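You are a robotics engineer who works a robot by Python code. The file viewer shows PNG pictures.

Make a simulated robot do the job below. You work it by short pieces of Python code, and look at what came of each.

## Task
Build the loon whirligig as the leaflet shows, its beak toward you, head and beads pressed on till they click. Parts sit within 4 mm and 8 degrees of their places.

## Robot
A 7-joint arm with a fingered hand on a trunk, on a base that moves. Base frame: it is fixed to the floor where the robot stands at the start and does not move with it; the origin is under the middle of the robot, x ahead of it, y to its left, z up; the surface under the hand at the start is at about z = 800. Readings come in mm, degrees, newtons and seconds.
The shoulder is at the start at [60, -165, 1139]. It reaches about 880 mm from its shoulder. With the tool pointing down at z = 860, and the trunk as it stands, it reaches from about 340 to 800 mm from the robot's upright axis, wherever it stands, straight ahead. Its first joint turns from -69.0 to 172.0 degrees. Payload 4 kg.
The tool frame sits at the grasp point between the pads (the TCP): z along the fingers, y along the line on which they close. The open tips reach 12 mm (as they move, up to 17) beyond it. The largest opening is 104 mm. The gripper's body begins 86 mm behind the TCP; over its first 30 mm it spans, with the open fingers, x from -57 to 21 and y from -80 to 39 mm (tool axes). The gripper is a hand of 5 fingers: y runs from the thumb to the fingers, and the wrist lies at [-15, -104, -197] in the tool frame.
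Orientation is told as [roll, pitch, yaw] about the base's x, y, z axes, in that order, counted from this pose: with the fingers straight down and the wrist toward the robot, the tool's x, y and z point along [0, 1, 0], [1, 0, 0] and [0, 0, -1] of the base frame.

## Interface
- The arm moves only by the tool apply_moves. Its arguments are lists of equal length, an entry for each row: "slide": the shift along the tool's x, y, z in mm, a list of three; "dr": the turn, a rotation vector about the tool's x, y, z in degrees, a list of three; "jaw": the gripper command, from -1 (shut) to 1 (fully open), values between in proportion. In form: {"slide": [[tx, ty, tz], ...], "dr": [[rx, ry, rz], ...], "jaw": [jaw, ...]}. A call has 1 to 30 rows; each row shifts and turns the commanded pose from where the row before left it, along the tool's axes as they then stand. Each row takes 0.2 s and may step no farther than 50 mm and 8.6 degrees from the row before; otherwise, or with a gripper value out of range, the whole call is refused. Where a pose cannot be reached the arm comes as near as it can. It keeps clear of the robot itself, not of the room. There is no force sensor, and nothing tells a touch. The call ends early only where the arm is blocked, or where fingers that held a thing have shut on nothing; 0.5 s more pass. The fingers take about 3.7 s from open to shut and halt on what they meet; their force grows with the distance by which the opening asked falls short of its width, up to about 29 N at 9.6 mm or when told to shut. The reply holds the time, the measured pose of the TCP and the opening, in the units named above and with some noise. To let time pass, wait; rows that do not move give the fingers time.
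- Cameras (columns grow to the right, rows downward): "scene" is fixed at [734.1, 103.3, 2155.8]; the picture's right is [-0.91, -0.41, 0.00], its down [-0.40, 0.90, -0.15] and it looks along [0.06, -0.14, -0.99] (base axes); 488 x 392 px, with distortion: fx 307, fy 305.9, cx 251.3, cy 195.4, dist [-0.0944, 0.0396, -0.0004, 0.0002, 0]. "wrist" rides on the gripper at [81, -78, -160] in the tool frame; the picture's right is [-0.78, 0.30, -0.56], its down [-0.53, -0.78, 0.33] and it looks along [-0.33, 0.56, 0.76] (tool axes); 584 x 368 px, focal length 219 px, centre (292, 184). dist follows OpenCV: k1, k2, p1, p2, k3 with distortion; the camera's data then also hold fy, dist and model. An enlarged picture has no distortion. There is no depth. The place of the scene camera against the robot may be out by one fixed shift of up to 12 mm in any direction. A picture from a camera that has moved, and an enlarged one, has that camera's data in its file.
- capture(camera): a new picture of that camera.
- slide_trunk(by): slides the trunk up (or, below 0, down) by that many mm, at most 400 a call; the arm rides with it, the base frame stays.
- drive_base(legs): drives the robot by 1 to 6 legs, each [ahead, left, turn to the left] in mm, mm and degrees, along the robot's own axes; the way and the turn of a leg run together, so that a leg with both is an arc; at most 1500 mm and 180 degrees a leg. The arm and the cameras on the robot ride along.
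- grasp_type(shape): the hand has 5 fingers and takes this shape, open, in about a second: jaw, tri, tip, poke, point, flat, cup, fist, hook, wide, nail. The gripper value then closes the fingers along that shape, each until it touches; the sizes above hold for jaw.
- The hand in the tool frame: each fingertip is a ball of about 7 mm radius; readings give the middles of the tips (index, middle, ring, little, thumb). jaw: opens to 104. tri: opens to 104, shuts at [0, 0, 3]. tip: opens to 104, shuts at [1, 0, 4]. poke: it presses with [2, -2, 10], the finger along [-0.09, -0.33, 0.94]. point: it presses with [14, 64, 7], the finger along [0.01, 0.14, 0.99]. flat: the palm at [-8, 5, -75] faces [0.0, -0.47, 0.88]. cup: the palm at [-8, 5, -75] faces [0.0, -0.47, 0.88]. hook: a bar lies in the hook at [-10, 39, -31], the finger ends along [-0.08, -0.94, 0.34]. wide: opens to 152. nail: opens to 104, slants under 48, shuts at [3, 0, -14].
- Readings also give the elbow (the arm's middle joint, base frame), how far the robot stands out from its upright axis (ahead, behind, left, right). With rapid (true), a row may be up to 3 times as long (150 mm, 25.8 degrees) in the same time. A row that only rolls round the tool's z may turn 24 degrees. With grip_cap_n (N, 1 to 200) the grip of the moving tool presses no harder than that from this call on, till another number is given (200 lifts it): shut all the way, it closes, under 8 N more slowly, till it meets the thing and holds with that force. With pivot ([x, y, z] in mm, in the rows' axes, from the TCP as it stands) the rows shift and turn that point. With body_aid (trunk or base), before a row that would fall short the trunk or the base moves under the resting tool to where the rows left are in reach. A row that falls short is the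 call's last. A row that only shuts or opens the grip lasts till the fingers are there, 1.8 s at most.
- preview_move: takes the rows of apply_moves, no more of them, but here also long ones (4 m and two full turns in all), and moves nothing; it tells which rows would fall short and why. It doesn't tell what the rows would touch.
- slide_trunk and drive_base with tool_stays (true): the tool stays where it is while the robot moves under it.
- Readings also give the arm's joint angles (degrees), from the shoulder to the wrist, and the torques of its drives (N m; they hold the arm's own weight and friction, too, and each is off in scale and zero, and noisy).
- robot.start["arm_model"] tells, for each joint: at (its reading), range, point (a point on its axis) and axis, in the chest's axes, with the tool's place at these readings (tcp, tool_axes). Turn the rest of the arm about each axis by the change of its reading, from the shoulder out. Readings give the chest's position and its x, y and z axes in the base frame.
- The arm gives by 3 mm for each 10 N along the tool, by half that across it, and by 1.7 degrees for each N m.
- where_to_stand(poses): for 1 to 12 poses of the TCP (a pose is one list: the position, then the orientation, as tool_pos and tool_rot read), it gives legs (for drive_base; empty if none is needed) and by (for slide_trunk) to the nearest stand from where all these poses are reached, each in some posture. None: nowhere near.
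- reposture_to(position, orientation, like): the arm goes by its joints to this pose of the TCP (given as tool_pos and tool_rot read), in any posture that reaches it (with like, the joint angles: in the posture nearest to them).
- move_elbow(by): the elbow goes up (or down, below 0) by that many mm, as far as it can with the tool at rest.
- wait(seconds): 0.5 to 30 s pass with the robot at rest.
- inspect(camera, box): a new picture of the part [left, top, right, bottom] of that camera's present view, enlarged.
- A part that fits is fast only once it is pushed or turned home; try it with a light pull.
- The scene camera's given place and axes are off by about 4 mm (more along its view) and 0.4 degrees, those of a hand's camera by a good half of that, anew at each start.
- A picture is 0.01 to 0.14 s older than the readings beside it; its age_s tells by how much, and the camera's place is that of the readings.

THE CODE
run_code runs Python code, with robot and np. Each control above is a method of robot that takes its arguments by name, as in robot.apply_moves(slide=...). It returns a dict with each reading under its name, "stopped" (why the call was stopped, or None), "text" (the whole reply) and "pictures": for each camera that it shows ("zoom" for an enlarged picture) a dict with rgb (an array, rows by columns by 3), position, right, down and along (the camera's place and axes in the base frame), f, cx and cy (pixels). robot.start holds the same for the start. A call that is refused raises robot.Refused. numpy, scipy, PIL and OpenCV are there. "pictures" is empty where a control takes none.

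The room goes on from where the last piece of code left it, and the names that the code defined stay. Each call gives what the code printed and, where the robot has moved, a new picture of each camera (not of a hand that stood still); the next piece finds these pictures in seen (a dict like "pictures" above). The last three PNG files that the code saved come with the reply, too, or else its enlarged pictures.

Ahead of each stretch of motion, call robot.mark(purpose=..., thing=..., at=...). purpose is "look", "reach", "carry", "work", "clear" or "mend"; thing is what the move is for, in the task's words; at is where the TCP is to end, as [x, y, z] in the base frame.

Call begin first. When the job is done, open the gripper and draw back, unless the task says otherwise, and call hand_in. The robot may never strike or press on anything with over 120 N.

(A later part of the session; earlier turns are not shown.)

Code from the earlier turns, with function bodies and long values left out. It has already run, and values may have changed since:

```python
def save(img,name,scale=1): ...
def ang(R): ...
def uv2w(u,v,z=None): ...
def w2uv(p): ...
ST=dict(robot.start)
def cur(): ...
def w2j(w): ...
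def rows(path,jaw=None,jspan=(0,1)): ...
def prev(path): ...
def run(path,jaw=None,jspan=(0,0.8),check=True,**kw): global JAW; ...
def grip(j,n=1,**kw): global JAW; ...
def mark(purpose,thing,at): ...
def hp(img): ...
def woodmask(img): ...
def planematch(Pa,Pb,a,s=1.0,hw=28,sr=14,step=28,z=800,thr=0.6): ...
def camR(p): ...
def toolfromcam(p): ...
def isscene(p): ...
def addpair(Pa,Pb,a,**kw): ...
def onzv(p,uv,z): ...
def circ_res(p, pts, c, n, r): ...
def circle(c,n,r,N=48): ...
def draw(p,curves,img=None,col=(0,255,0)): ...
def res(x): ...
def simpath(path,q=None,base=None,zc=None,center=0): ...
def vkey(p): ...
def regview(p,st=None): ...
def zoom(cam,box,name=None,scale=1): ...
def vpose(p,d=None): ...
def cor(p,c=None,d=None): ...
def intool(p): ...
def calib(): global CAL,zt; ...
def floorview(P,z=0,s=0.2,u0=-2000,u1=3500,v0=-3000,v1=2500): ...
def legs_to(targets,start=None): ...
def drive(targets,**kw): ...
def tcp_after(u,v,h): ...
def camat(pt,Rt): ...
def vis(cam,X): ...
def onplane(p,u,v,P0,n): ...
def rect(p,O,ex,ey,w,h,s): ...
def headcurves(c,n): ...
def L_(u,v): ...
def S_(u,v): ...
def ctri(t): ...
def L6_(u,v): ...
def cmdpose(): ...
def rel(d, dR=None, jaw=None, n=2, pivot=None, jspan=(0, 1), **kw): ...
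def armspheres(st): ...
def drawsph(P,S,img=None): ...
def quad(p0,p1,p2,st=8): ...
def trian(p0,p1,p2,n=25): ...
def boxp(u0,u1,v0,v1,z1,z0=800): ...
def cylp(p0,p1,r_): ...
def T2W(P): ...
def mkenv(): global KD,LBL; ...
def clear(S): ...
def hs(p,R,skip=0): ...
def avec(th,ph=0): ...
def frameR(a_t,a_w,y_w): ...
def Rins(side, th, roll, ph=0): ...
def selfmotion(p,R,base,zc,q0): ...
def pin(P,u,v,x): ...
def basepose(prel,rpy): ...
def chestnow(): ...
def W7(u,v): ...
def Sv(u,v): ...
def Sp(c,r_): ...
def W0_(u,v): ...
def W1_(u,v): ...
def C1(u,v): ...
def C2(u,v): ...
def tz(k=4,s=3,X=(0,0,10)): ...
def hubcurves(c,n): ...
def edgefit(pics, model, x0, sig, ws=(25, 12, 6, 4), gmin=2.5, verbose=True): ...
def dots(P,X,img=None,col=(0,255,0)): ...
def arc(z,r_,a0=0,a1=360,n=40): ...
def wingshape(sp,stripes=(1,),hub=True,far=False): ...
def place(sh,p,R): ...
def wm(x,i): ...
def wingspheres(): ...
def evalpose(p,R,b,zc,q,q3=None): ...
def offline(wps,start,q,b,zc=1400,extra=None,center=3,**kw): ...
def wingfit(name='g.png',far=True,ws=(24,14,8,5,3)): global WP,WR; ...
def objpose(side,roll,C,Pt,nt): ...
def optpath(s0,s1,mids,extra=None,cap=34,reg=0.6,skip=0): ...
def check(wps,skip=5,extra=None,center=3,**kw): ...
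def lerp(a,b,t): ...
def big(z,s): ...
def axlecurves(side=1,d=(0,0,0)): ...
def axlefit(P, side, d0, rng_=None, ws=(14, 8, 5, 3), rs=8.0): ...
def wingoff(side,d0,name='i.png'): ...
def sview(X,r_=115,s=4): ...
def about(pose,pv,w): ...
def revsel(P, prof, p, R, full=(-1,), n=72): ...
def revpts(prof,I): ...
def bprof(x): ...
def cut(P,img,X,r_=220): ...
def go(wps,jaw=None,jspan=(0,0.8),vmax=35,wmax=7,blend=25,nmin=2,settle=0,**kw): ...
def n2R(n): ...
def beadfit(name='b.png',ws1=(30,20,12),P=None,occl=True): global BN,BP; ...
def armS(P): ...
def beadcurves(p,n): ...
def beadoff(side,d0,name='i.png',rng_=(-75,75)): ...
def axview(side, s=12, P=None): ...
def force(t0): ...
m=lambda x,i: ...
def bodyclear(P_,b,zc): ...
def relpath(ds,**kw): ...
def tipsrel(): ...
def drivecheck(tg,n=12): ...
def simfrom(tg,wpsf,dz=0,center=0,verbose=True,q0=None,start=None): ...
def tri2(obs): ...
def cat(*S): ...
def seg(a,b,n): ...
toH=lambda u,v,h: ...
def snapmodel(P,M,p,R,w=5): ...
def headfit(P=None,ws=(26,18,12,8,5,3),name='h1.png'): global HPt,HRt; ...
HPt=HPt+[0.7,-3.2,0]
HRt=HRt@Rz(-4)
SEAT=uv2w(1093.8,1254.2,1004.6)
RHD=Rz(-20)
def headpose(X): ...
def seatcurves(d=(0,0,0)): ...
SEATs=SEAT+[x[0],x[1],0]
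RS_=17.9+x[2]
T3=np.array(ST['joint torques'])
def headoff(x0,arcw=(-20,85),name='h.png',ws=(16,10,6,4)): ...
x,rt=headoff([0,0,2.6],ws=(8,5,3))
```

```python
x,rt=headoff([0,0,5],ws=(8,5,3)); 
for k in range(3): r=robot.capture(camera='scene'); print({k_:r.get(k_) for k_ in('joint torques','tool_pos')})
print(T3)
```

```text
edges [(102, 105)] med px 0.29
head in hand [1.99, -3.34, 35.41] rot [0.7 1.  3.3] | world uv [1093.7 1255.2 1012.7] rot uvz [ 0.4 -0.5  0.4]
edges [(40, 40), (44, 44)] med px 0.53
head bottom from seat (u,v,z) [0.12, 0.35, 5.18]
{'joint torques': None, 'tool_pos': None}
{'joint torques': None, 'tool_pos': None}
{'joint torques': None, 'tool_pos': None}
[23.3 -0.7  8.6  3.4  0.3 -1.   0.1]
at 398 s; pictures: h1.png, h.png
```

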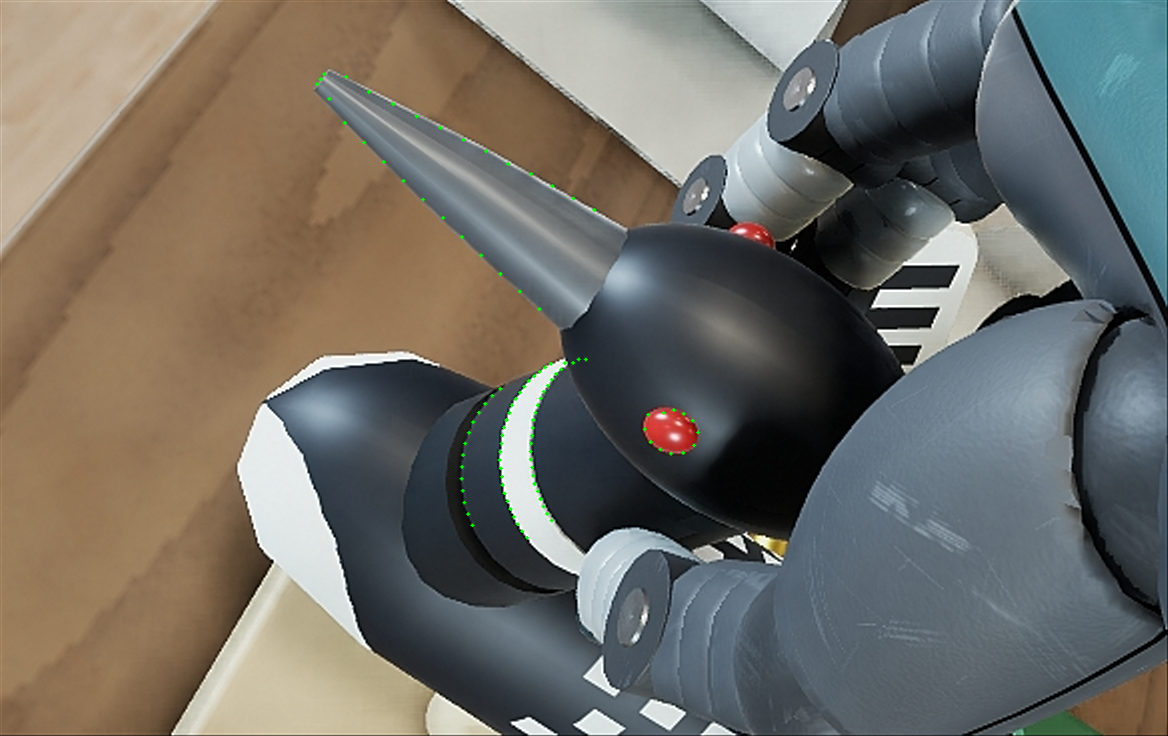

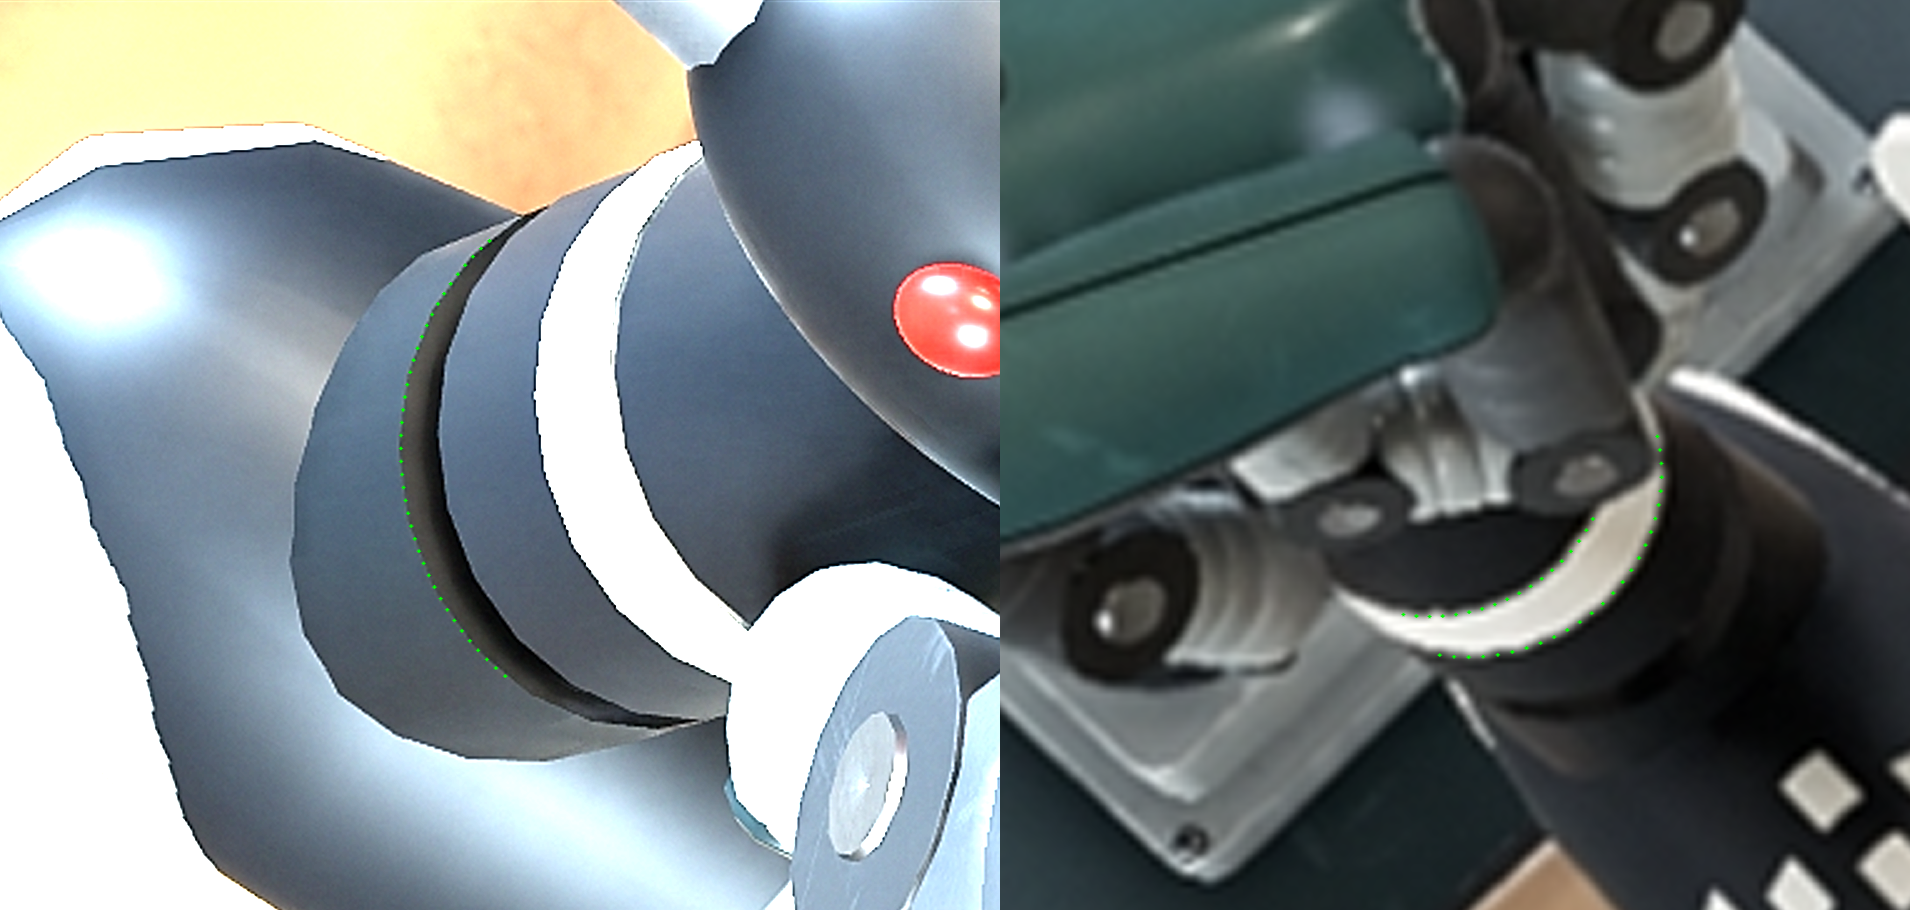

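```python
relpath([[0,0.2,0],[0,0.2,-1.5],[0,0,-1.5],[0,0,-1.5]],grip_cap_n=20)
x,rt=headoff([0,0,2.5],ws=(8,5,3)); force(T3); print(w2uv(cmdpose()[0]), ST['fingertips'])
```

```text
{'stopped': None, 'time_s': 398.6, 'tool_pos': [1443.6, -63.1, 1045.3], 'tool_rot': [-0.7, -0.3, -106.4], 'grip_width': 24.0, 'joint angles': [81.8, 35.6, -107.4, 106.1, -86.2, 35.6, 151.0], 'elbow': [1657.8, 278.7, 1355.8], 'robot x, y, heading': [1882.2, -158.5, 162.2], 'chest position': [1863.0, -157.3, 1403.6]}
EXTRA {"joints allow a turn about the tool's z of": [10.0, -350.0]}
tool uv [1093.1 1251.7 1045.3] moved [ 1.7 -0.5 -2.3]
edges [(103, 105)] med px 0.31
head in hand [2.29, -3.51, 35.03] rot [1.3 1.  3.5] | world uv [1094.4 1255.4 1010.7] rot uvz [ 0.9 -0.4  0.1]
edges [(40, 40), (44, 44)] med px 0.58
head bottom from seat (u,v,z) [0.11, 0.34, 3.47]
push (u,v,z) N [ -0.8  -2.6 -13.7]
[1091.8 1251.  1041.1] [[9.0, 18.2, 3.9], [-8.7, 16.7, 3.7], [-26.1, -4.2, -65.4], [-36.8, -5.0, -70.1], [-0.8, -23.0, 3.0]]
at 399 s; pictures: scene, wrist, h1.png, h.png
```

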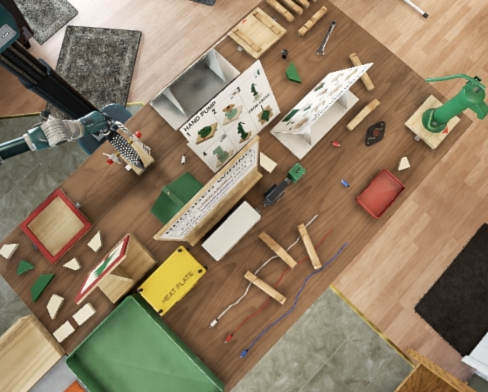

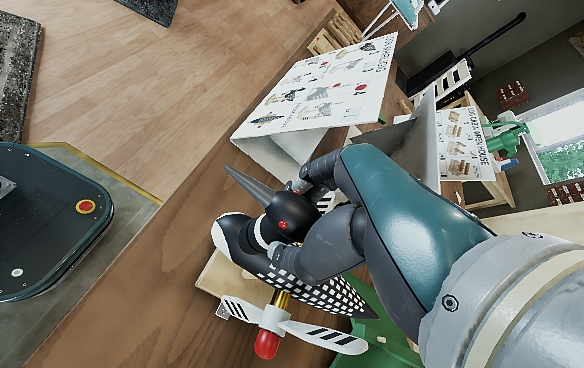

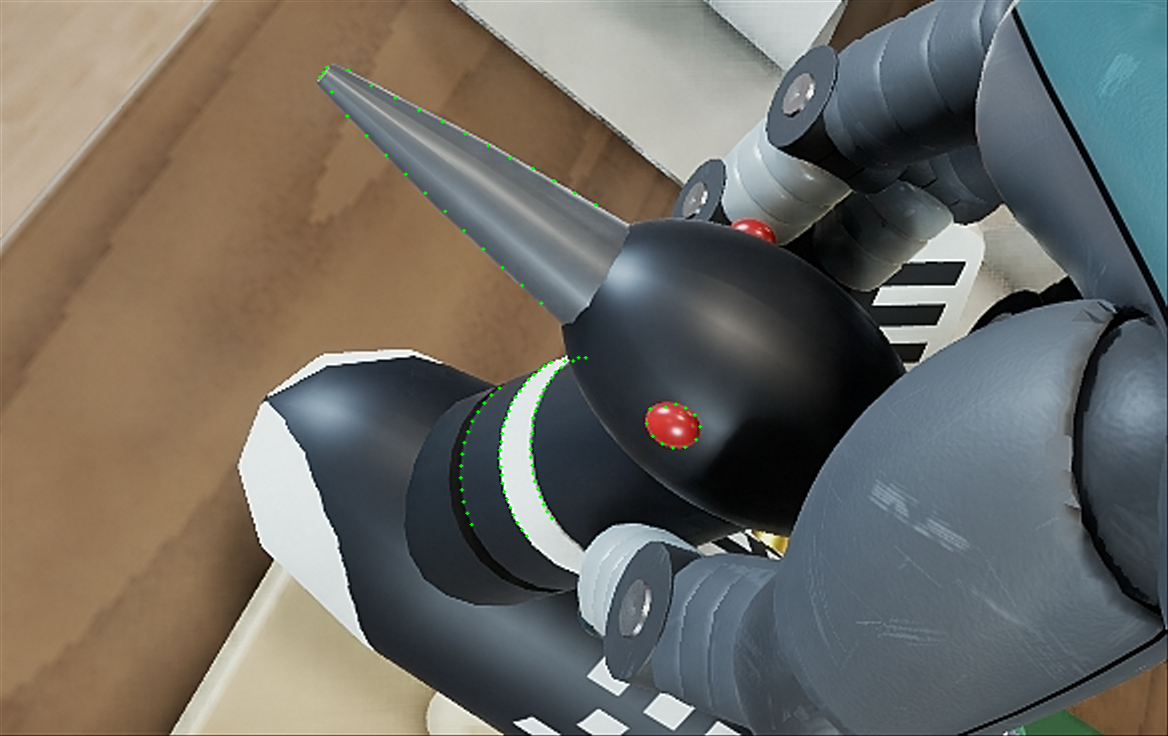

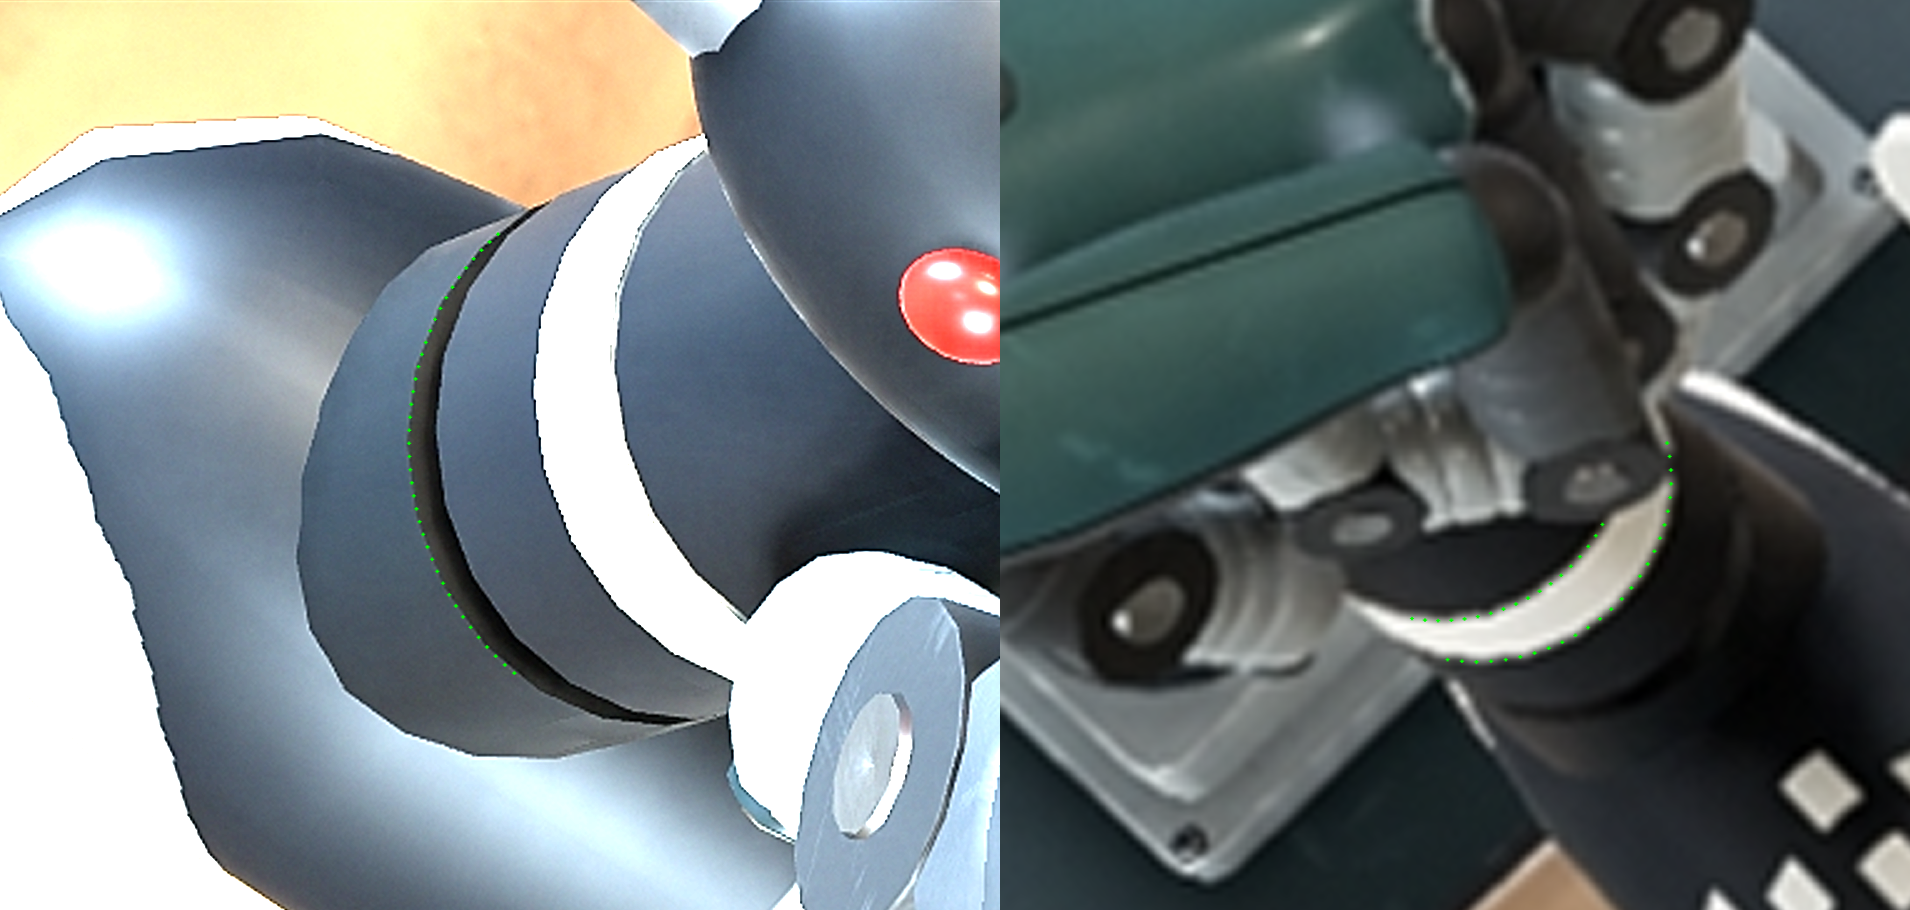

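```python
relpath([[0,0.1,-1],[0,0.1,-1.5],[0,0,-1.5],[0,0,-1.5]],grip_cap_n=26)
x,rt=headoff([0,0.3,0.8],ws=(8,5,3)); force(T3); print(w2uv(cmdpose()[0]), ST['fingertips'])
```

```text
{'stopped': None, 'time_s': 399.6, 'tool_pos': [1442.2, -62.4, 1042.0], 'tool_rot': [-0.7, -0.2, -106.4], 'grip_width': 21.5, 'joint angles': [81.4, 35.4, -107.5, 105.6, -86.3, 35.4, 150.7], 'elbow': [1661.1, 277.9, 1352.6], 'robot x, y, heading': [1882.2, -158.5, 162.2], 'chest position': [1863.4, -157.0, 1403.5]}
EXTRA {"joints allow a turn about the tool's z of": [10.0, -350.0]}
tool uv [1091.5 1251.9 1042. ] moved [-1.6  0.2 -3.3]
edges [(103, 105)] med px 0.43
head in hand [2.35, -3.07, 34.85] rot [1.3 1.  4.2] | world uv [1093.5 1255.1 1006.8] rot uvz [ 1.1 -0.4 -0.5]
edges [(38, 40), (44, 44)] med px 0.65
head bottom from seat (u,v,z) [0.17, 0.19, -0.49]
push (u,v,z) N [ -1.8  -4.8 -17.4]
[1091.7 1251.2 1035.7] [[7.4, 18.9, 3.7], [-9.7, 15.4, 3.8], [-26.1, -4.2, -65.4], [-36.8, -5.0, -70.1], [0.0, -21.7, 3.6]]
at 400 s; pictures: scene, wrist, h1.png, h.png
```

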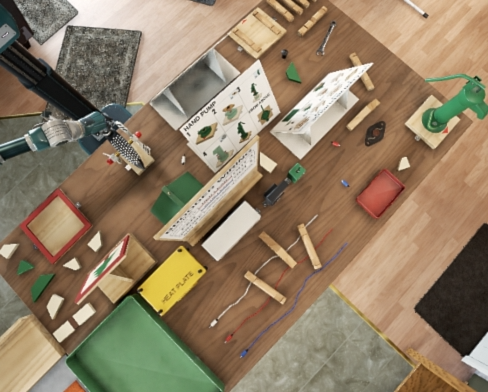

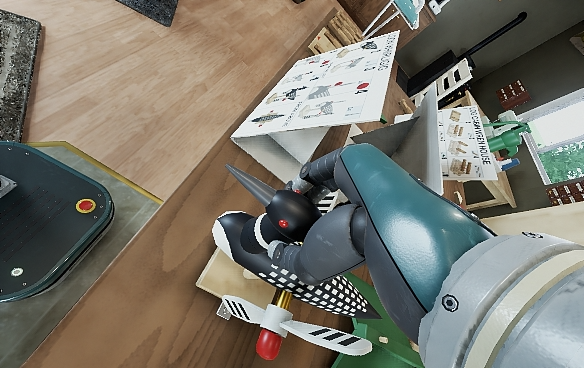

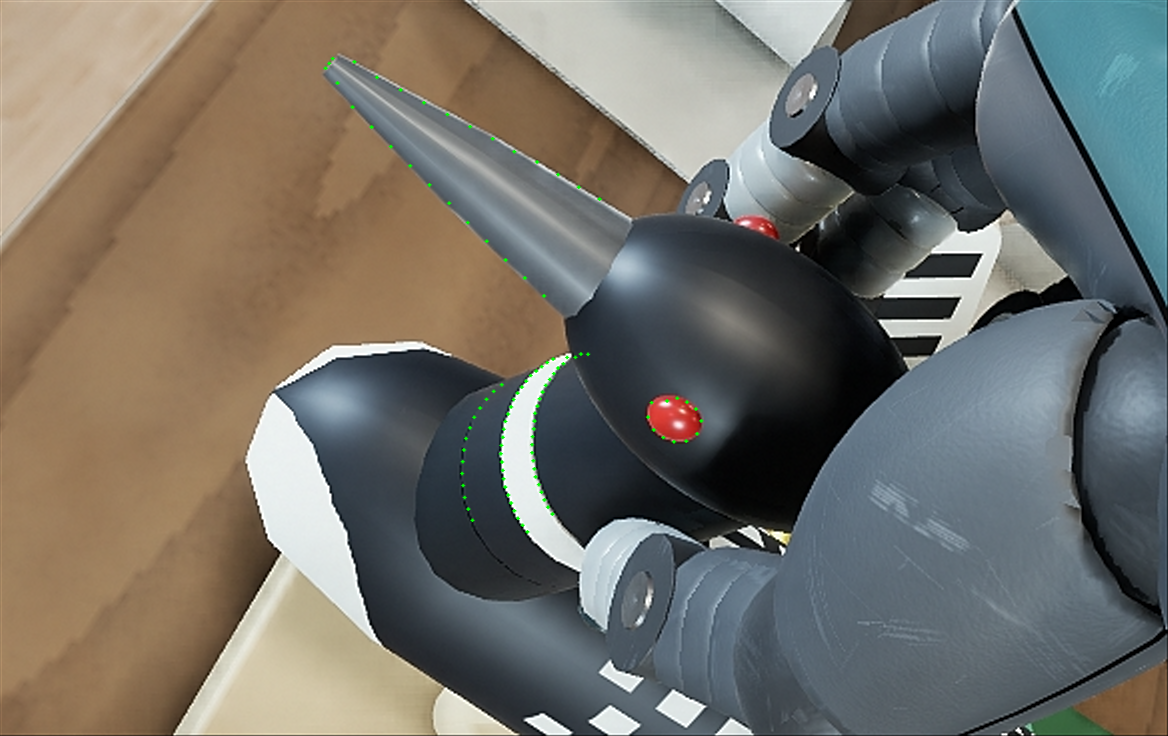

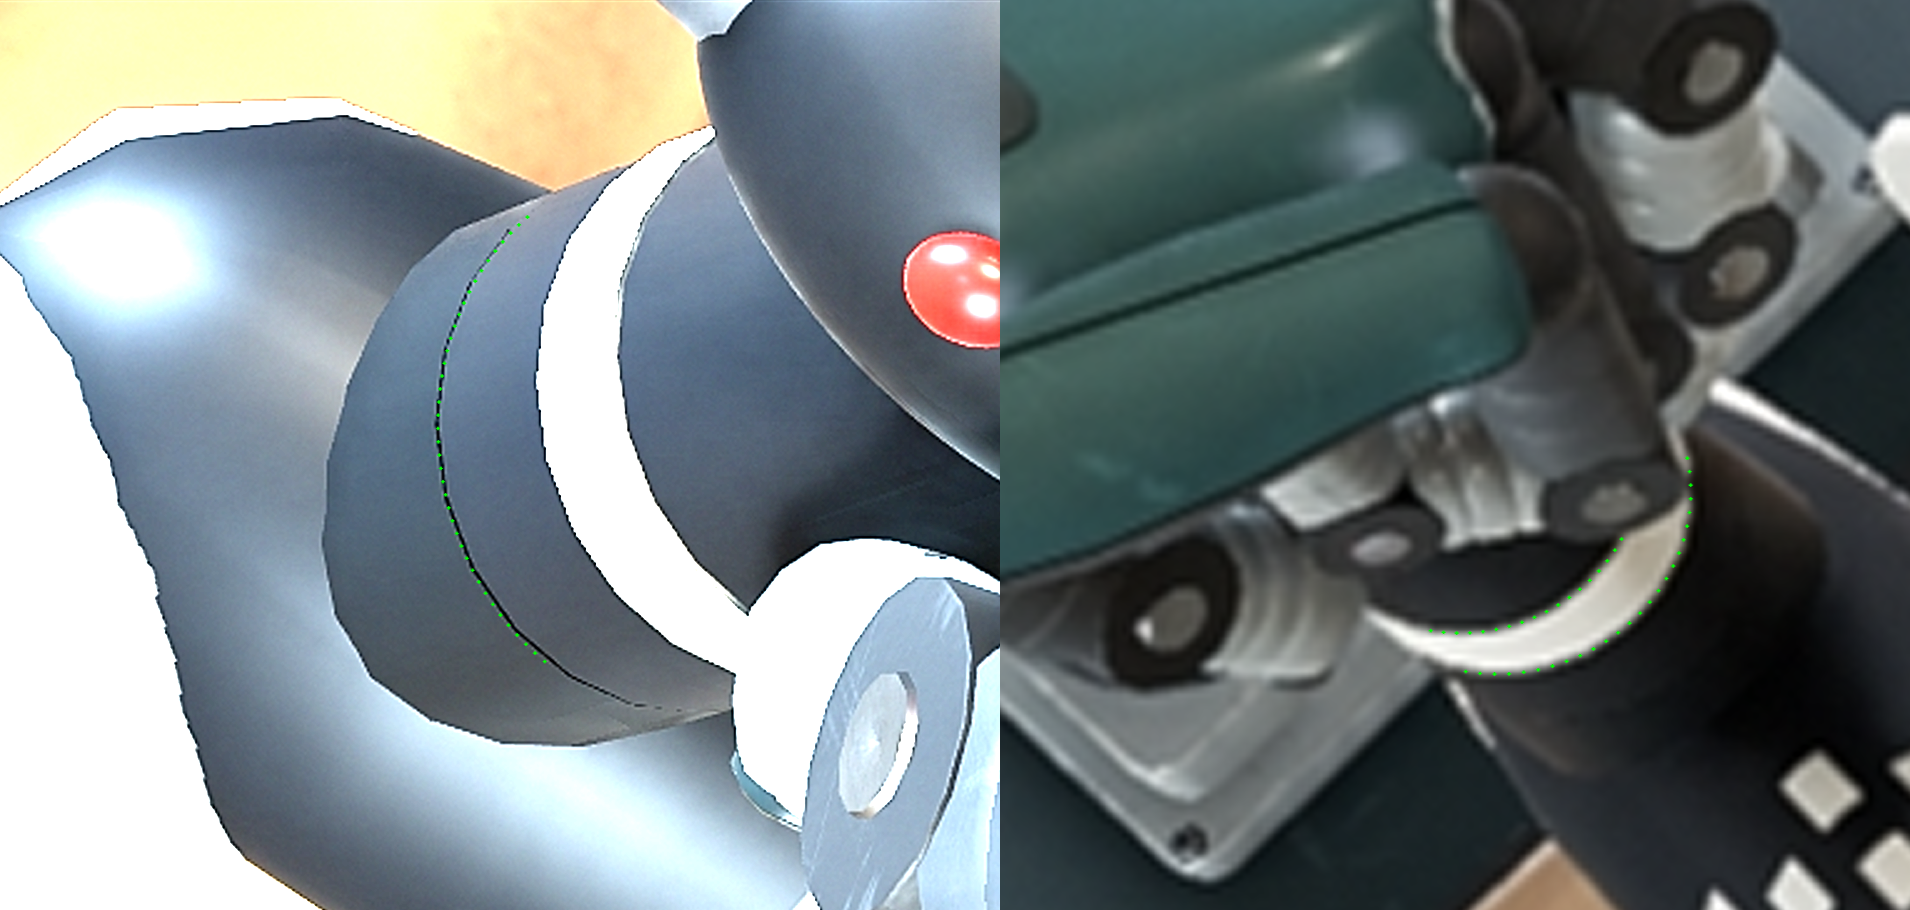

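```python
relpath([[0,0.1,-1.5],[0,0.1,-1.5]])
x,rt=headoff([0,0.2,-0.4],ws=(8,5,3)); force(T3); print(w2uv(cmdpose()[0]), ST['fingertips'])
```

```text
{'stopped': None, 'time_s': 400.4, 'tool_pos': [1441.0, -62.7, 1040.4], 'tool_rot': [-0.8, -0.7, -106.3], 'grip_width': 21.9, 'joint angles': [81.1, 35.4, -107.4, 105.3, -86.1, 35.2, 150.2], 'elbow': [1659.0, 278.2, 1351.3], 'robot x, y, heading': [1882.2, -158.5, 162.2], 'chest position': [1865.0, -156.2, 1402.5]}
EXTRA {"joints allow a turn about the tool's z of": [10.0, -350.0]}
tool uv [1090.5 1251.2 1040.4] moved [-1.  -0.7 -1.6]
edges [(97, 105)] med px 0.41
head in hand [2.34, -2.82, 34.55] rot [0.7 0.8 4.3] | world uv [1092.9 1254.6 1006.2] rot uvz [ 0.1 -0.1 -0.6]
edges [(38, 40), (44, 44)] med px 0.7
head bottom from seat (u,v,z) [0.06, 0.24, -0.75]
push (u,v,z) N [ -3.7  -6.  -25.4]
[1091.7 1251.3 1032.7] [[7.4, 18.9, 3.7], [-9.7, 15.4, 3.8], [-26.1, -4.2, -65.4], [-36.8, -5.0, -70.1], [0.4, -23.2, 3.2]]
at 400 s; pictures: scene, wrist, h1.png, h.png
```

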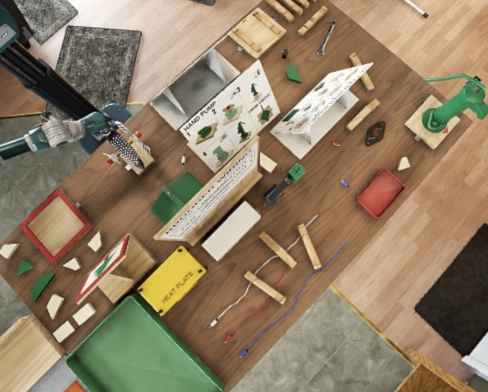

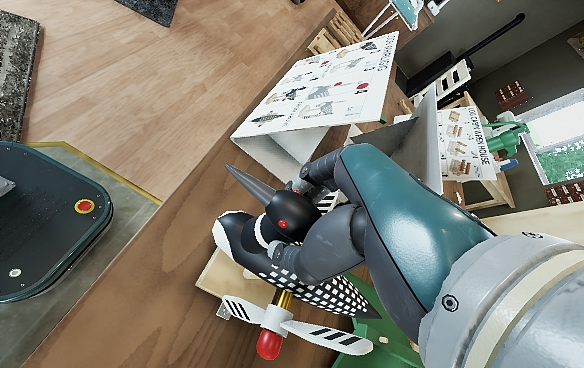

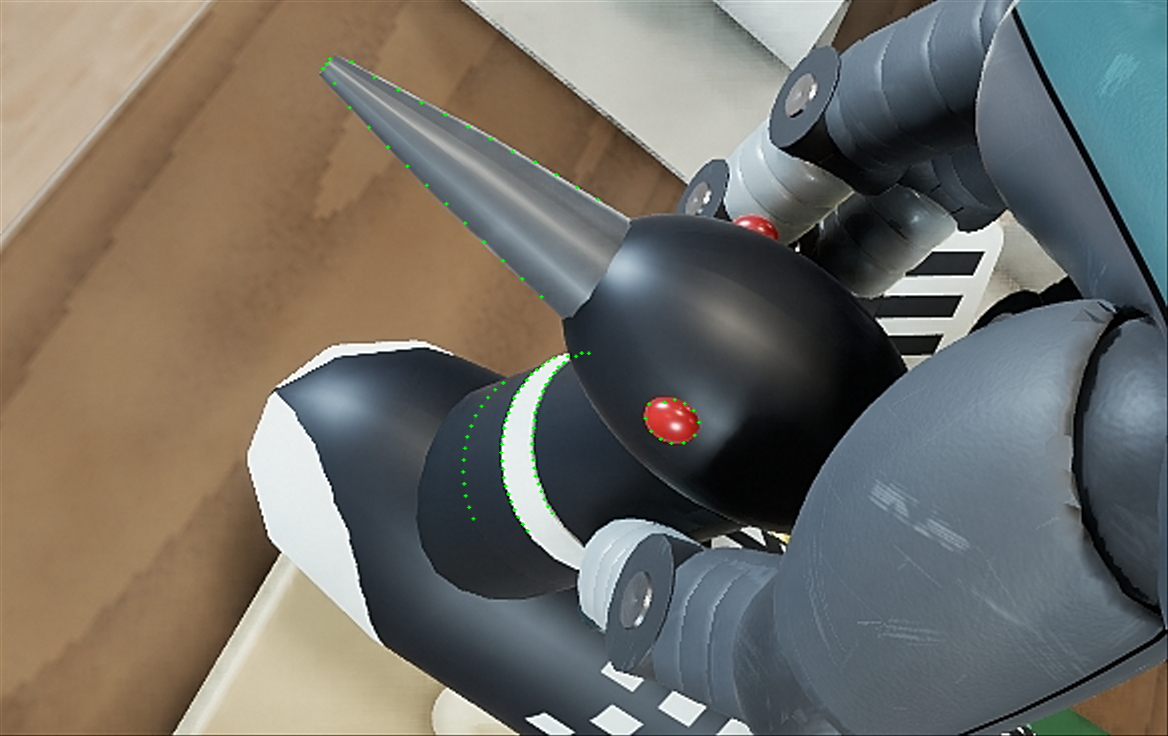

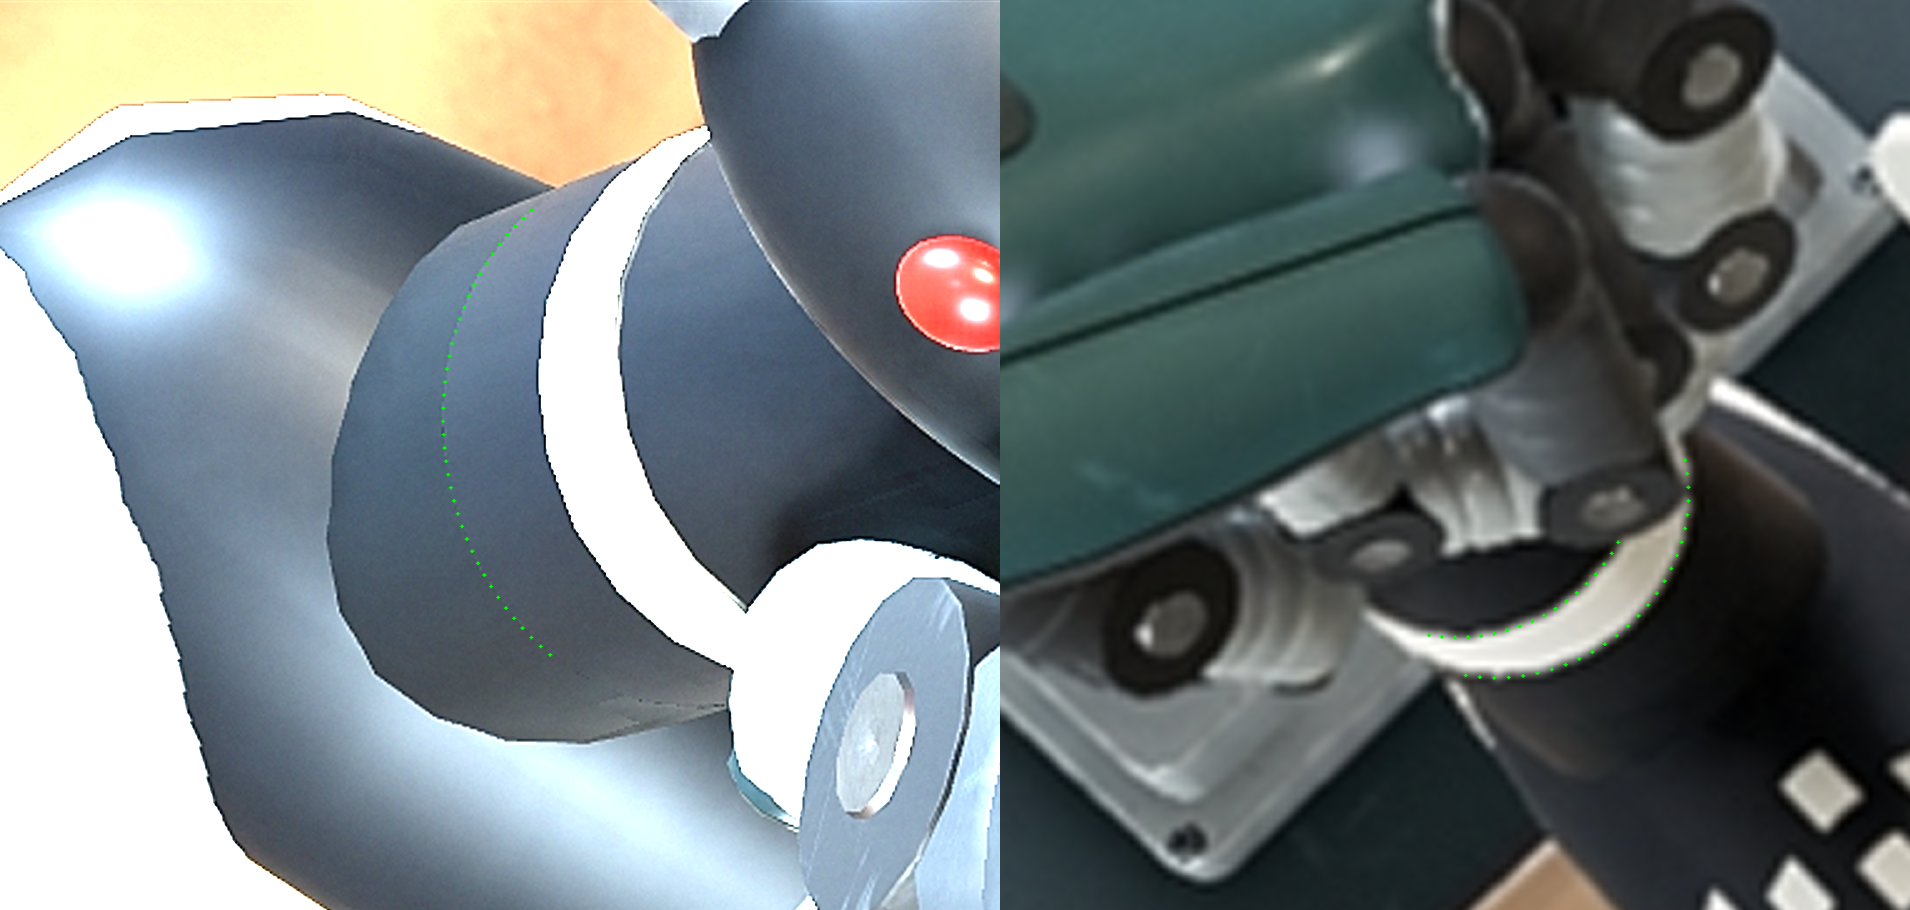

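```python
mark('work','head',uv2w(1091.7,1251.3,1042.7))
relpath([[0,0,2.5],[0,0,3],[0,0,2],[0,0,1.2]],grip_cap_n=12)
x,rt=headoff([0,0.2,-0.7],ws=(5,3)); force(T3); print(w2uv(cmdpose()[0]), ST['fingertips'], 'neutral',-0.75+HPt[2]+1006.9)
```

```text
{'stopped': None, 'time_s': 401.6, 'tool_pos': [1441.7, -63.8, 1041.0], 'tool_rot': [-0.4, -0.4, -106.5], 'grip_width': 24.7, 'joint angles': [81.5, 35.7, -107.4, 106.0, -86.4, 35.5, 150.8], 'elbow': [1659.7, 279.2, 1350.9], 'robot x, y, heading': [1882.3, -158.8, 162.2], 'chest position': [1861.4, -157.3, 1402.5]}
EXTRA {"joints allow a turn about the tool's z of": [10.0, -350.0]}
tool uv [1091.6 1250.4 1041. ] moved [ 1.  -0.8  0.6]
edges [(95, 105)] med px 0.36
head in hand [2.36, -3.1, 35.53] rot [0.4 0.5 4.2] | world uv [1093.5 1254.5 1006. ] rot uvz [ 0.1 -0.  -0.6]
edges [(37, 40), (44, 44)] med px 0.67
head bottom from seat (u,v,z) [0.09, 0.31, -0.7]
push (u,v,z) N [ 1.9  1.2 -1.1]
[1091.4 1251.6 1041.3] [[9.7, 19.1, 3.5], [-8.6, 16.0, 4.3], [-26.1, -4.2, -65.4], [-36.8, -5.0, -70.1], [0.1, -23.3, 2.9]] neutral 1041.6846094418233
at 402 s; pictures: scene, wrist, h1.png, h.png
```

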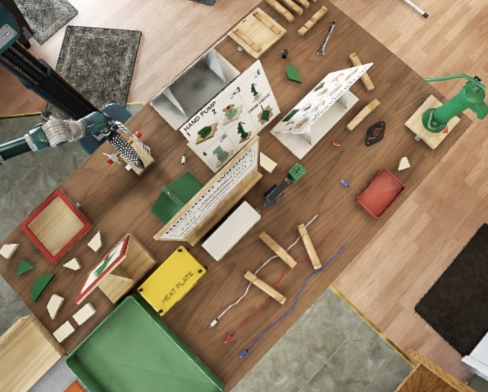

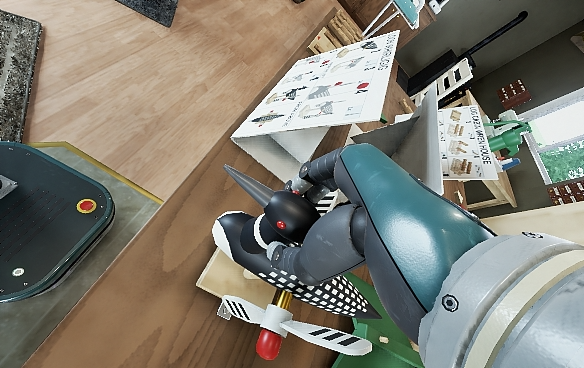

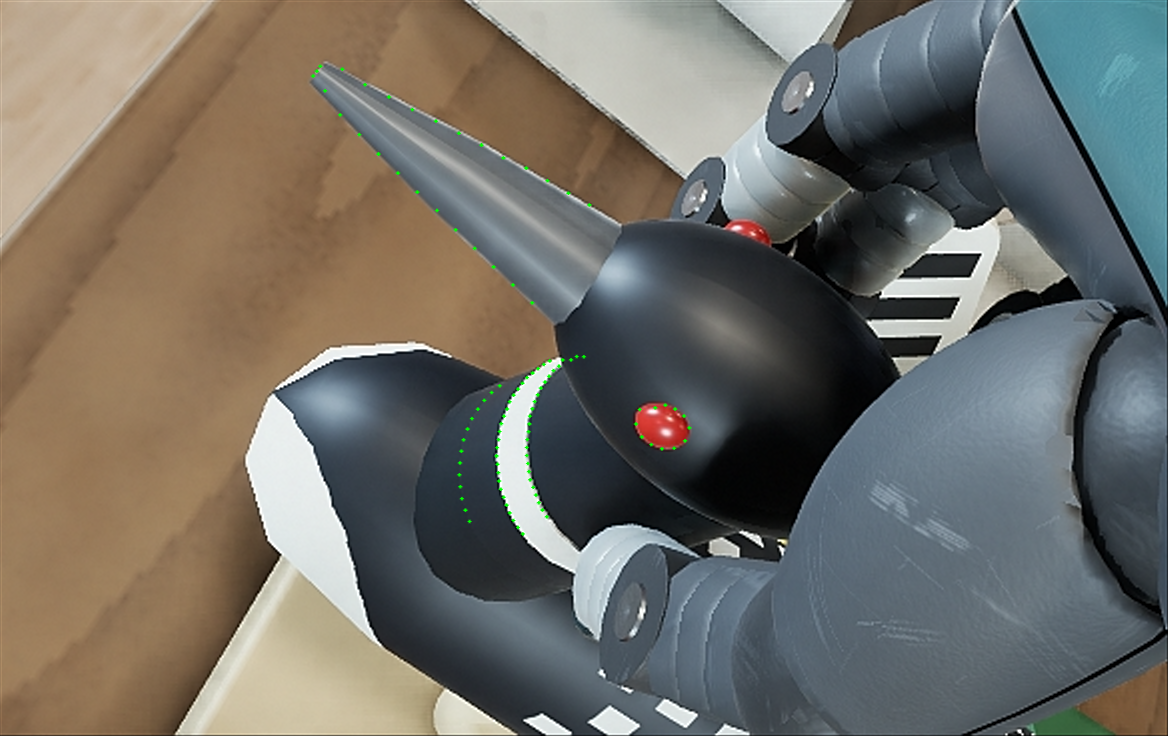

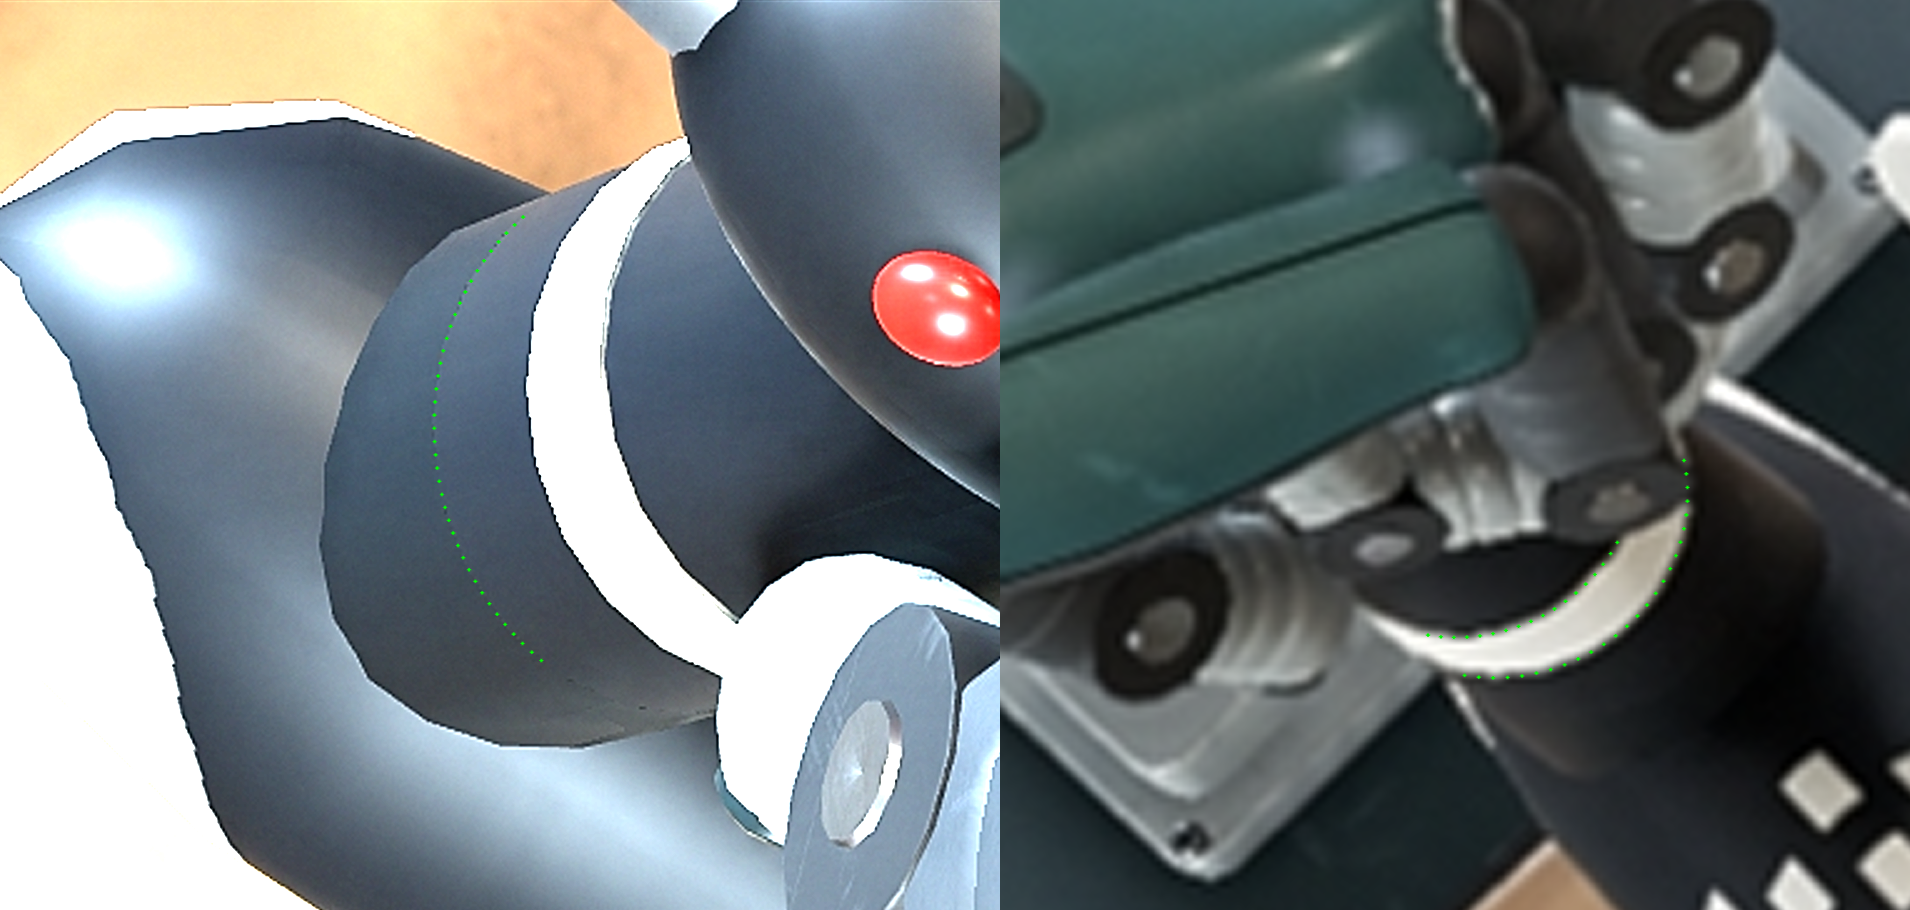

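```python
relpath([[0,0,0.9],[0,0,0.8]])
x,rt=headoff([0,0.2,-0.7],ws=(5,3)); force(T3); print(w2uv(cmdpose()[0]), ST['fingertips'], 'neutral',-0.75+HPt[2]+1006.9)
save(sview(uv2w(1060,1230,1020),130,3.5)['rgb'],'s.png')
```

```text
{'stopped': None, 'time_s': 402.3, 'tool_pos': [1442.1, -63.6, 1041.5], 'tool_rot': [-0.4, -0.4, -106.5], 'grip_width': 24.7, 'joint angles': [81.5, 35.9, -107.4, 106.3, -86.4, 35.5, 150.9], 'elbow': [1663.2, 278.5, 1353.2], 'robot x, y, heading': [1882.3, -158.7, 162.2], 'chest position': [1861.0, -157.6, 1402.8]}
EXTRA {"joints allow a turn about the tool's z of": [10.0, -350.0]}
tool uv [1091.9 1250.8 1041.5] moved [0.3 0.3 0.5]
edges [(96, 105)] med px 0.38
head in hand [1.96, -2.75, 36.05] rot [0.3 0.2 4.1] | world uv [1093.5 1254.5 1006. ] rot uvz [ 0.   0.2 -0.5]
edges [(40, 40), (44, 44)] med px 0.61
head bottom from seat (u,v,z) [0.09, 0.31, -0.72]
push (u,v,z) N [3.7 4.  6.8]
[1091.2 1251.5 1043.1] [[9.7, 19.1, 3.5], [-8.1, 17.2, 3.9], [-26.1, -4.2, -65.4], [-36.8, -5.0, -70.1], [0.4, -23.0, 3.8]] neutral 1042.2031829575965
at 402 s; pictures: scene, wrist, h1.png, h.png, s.png
```

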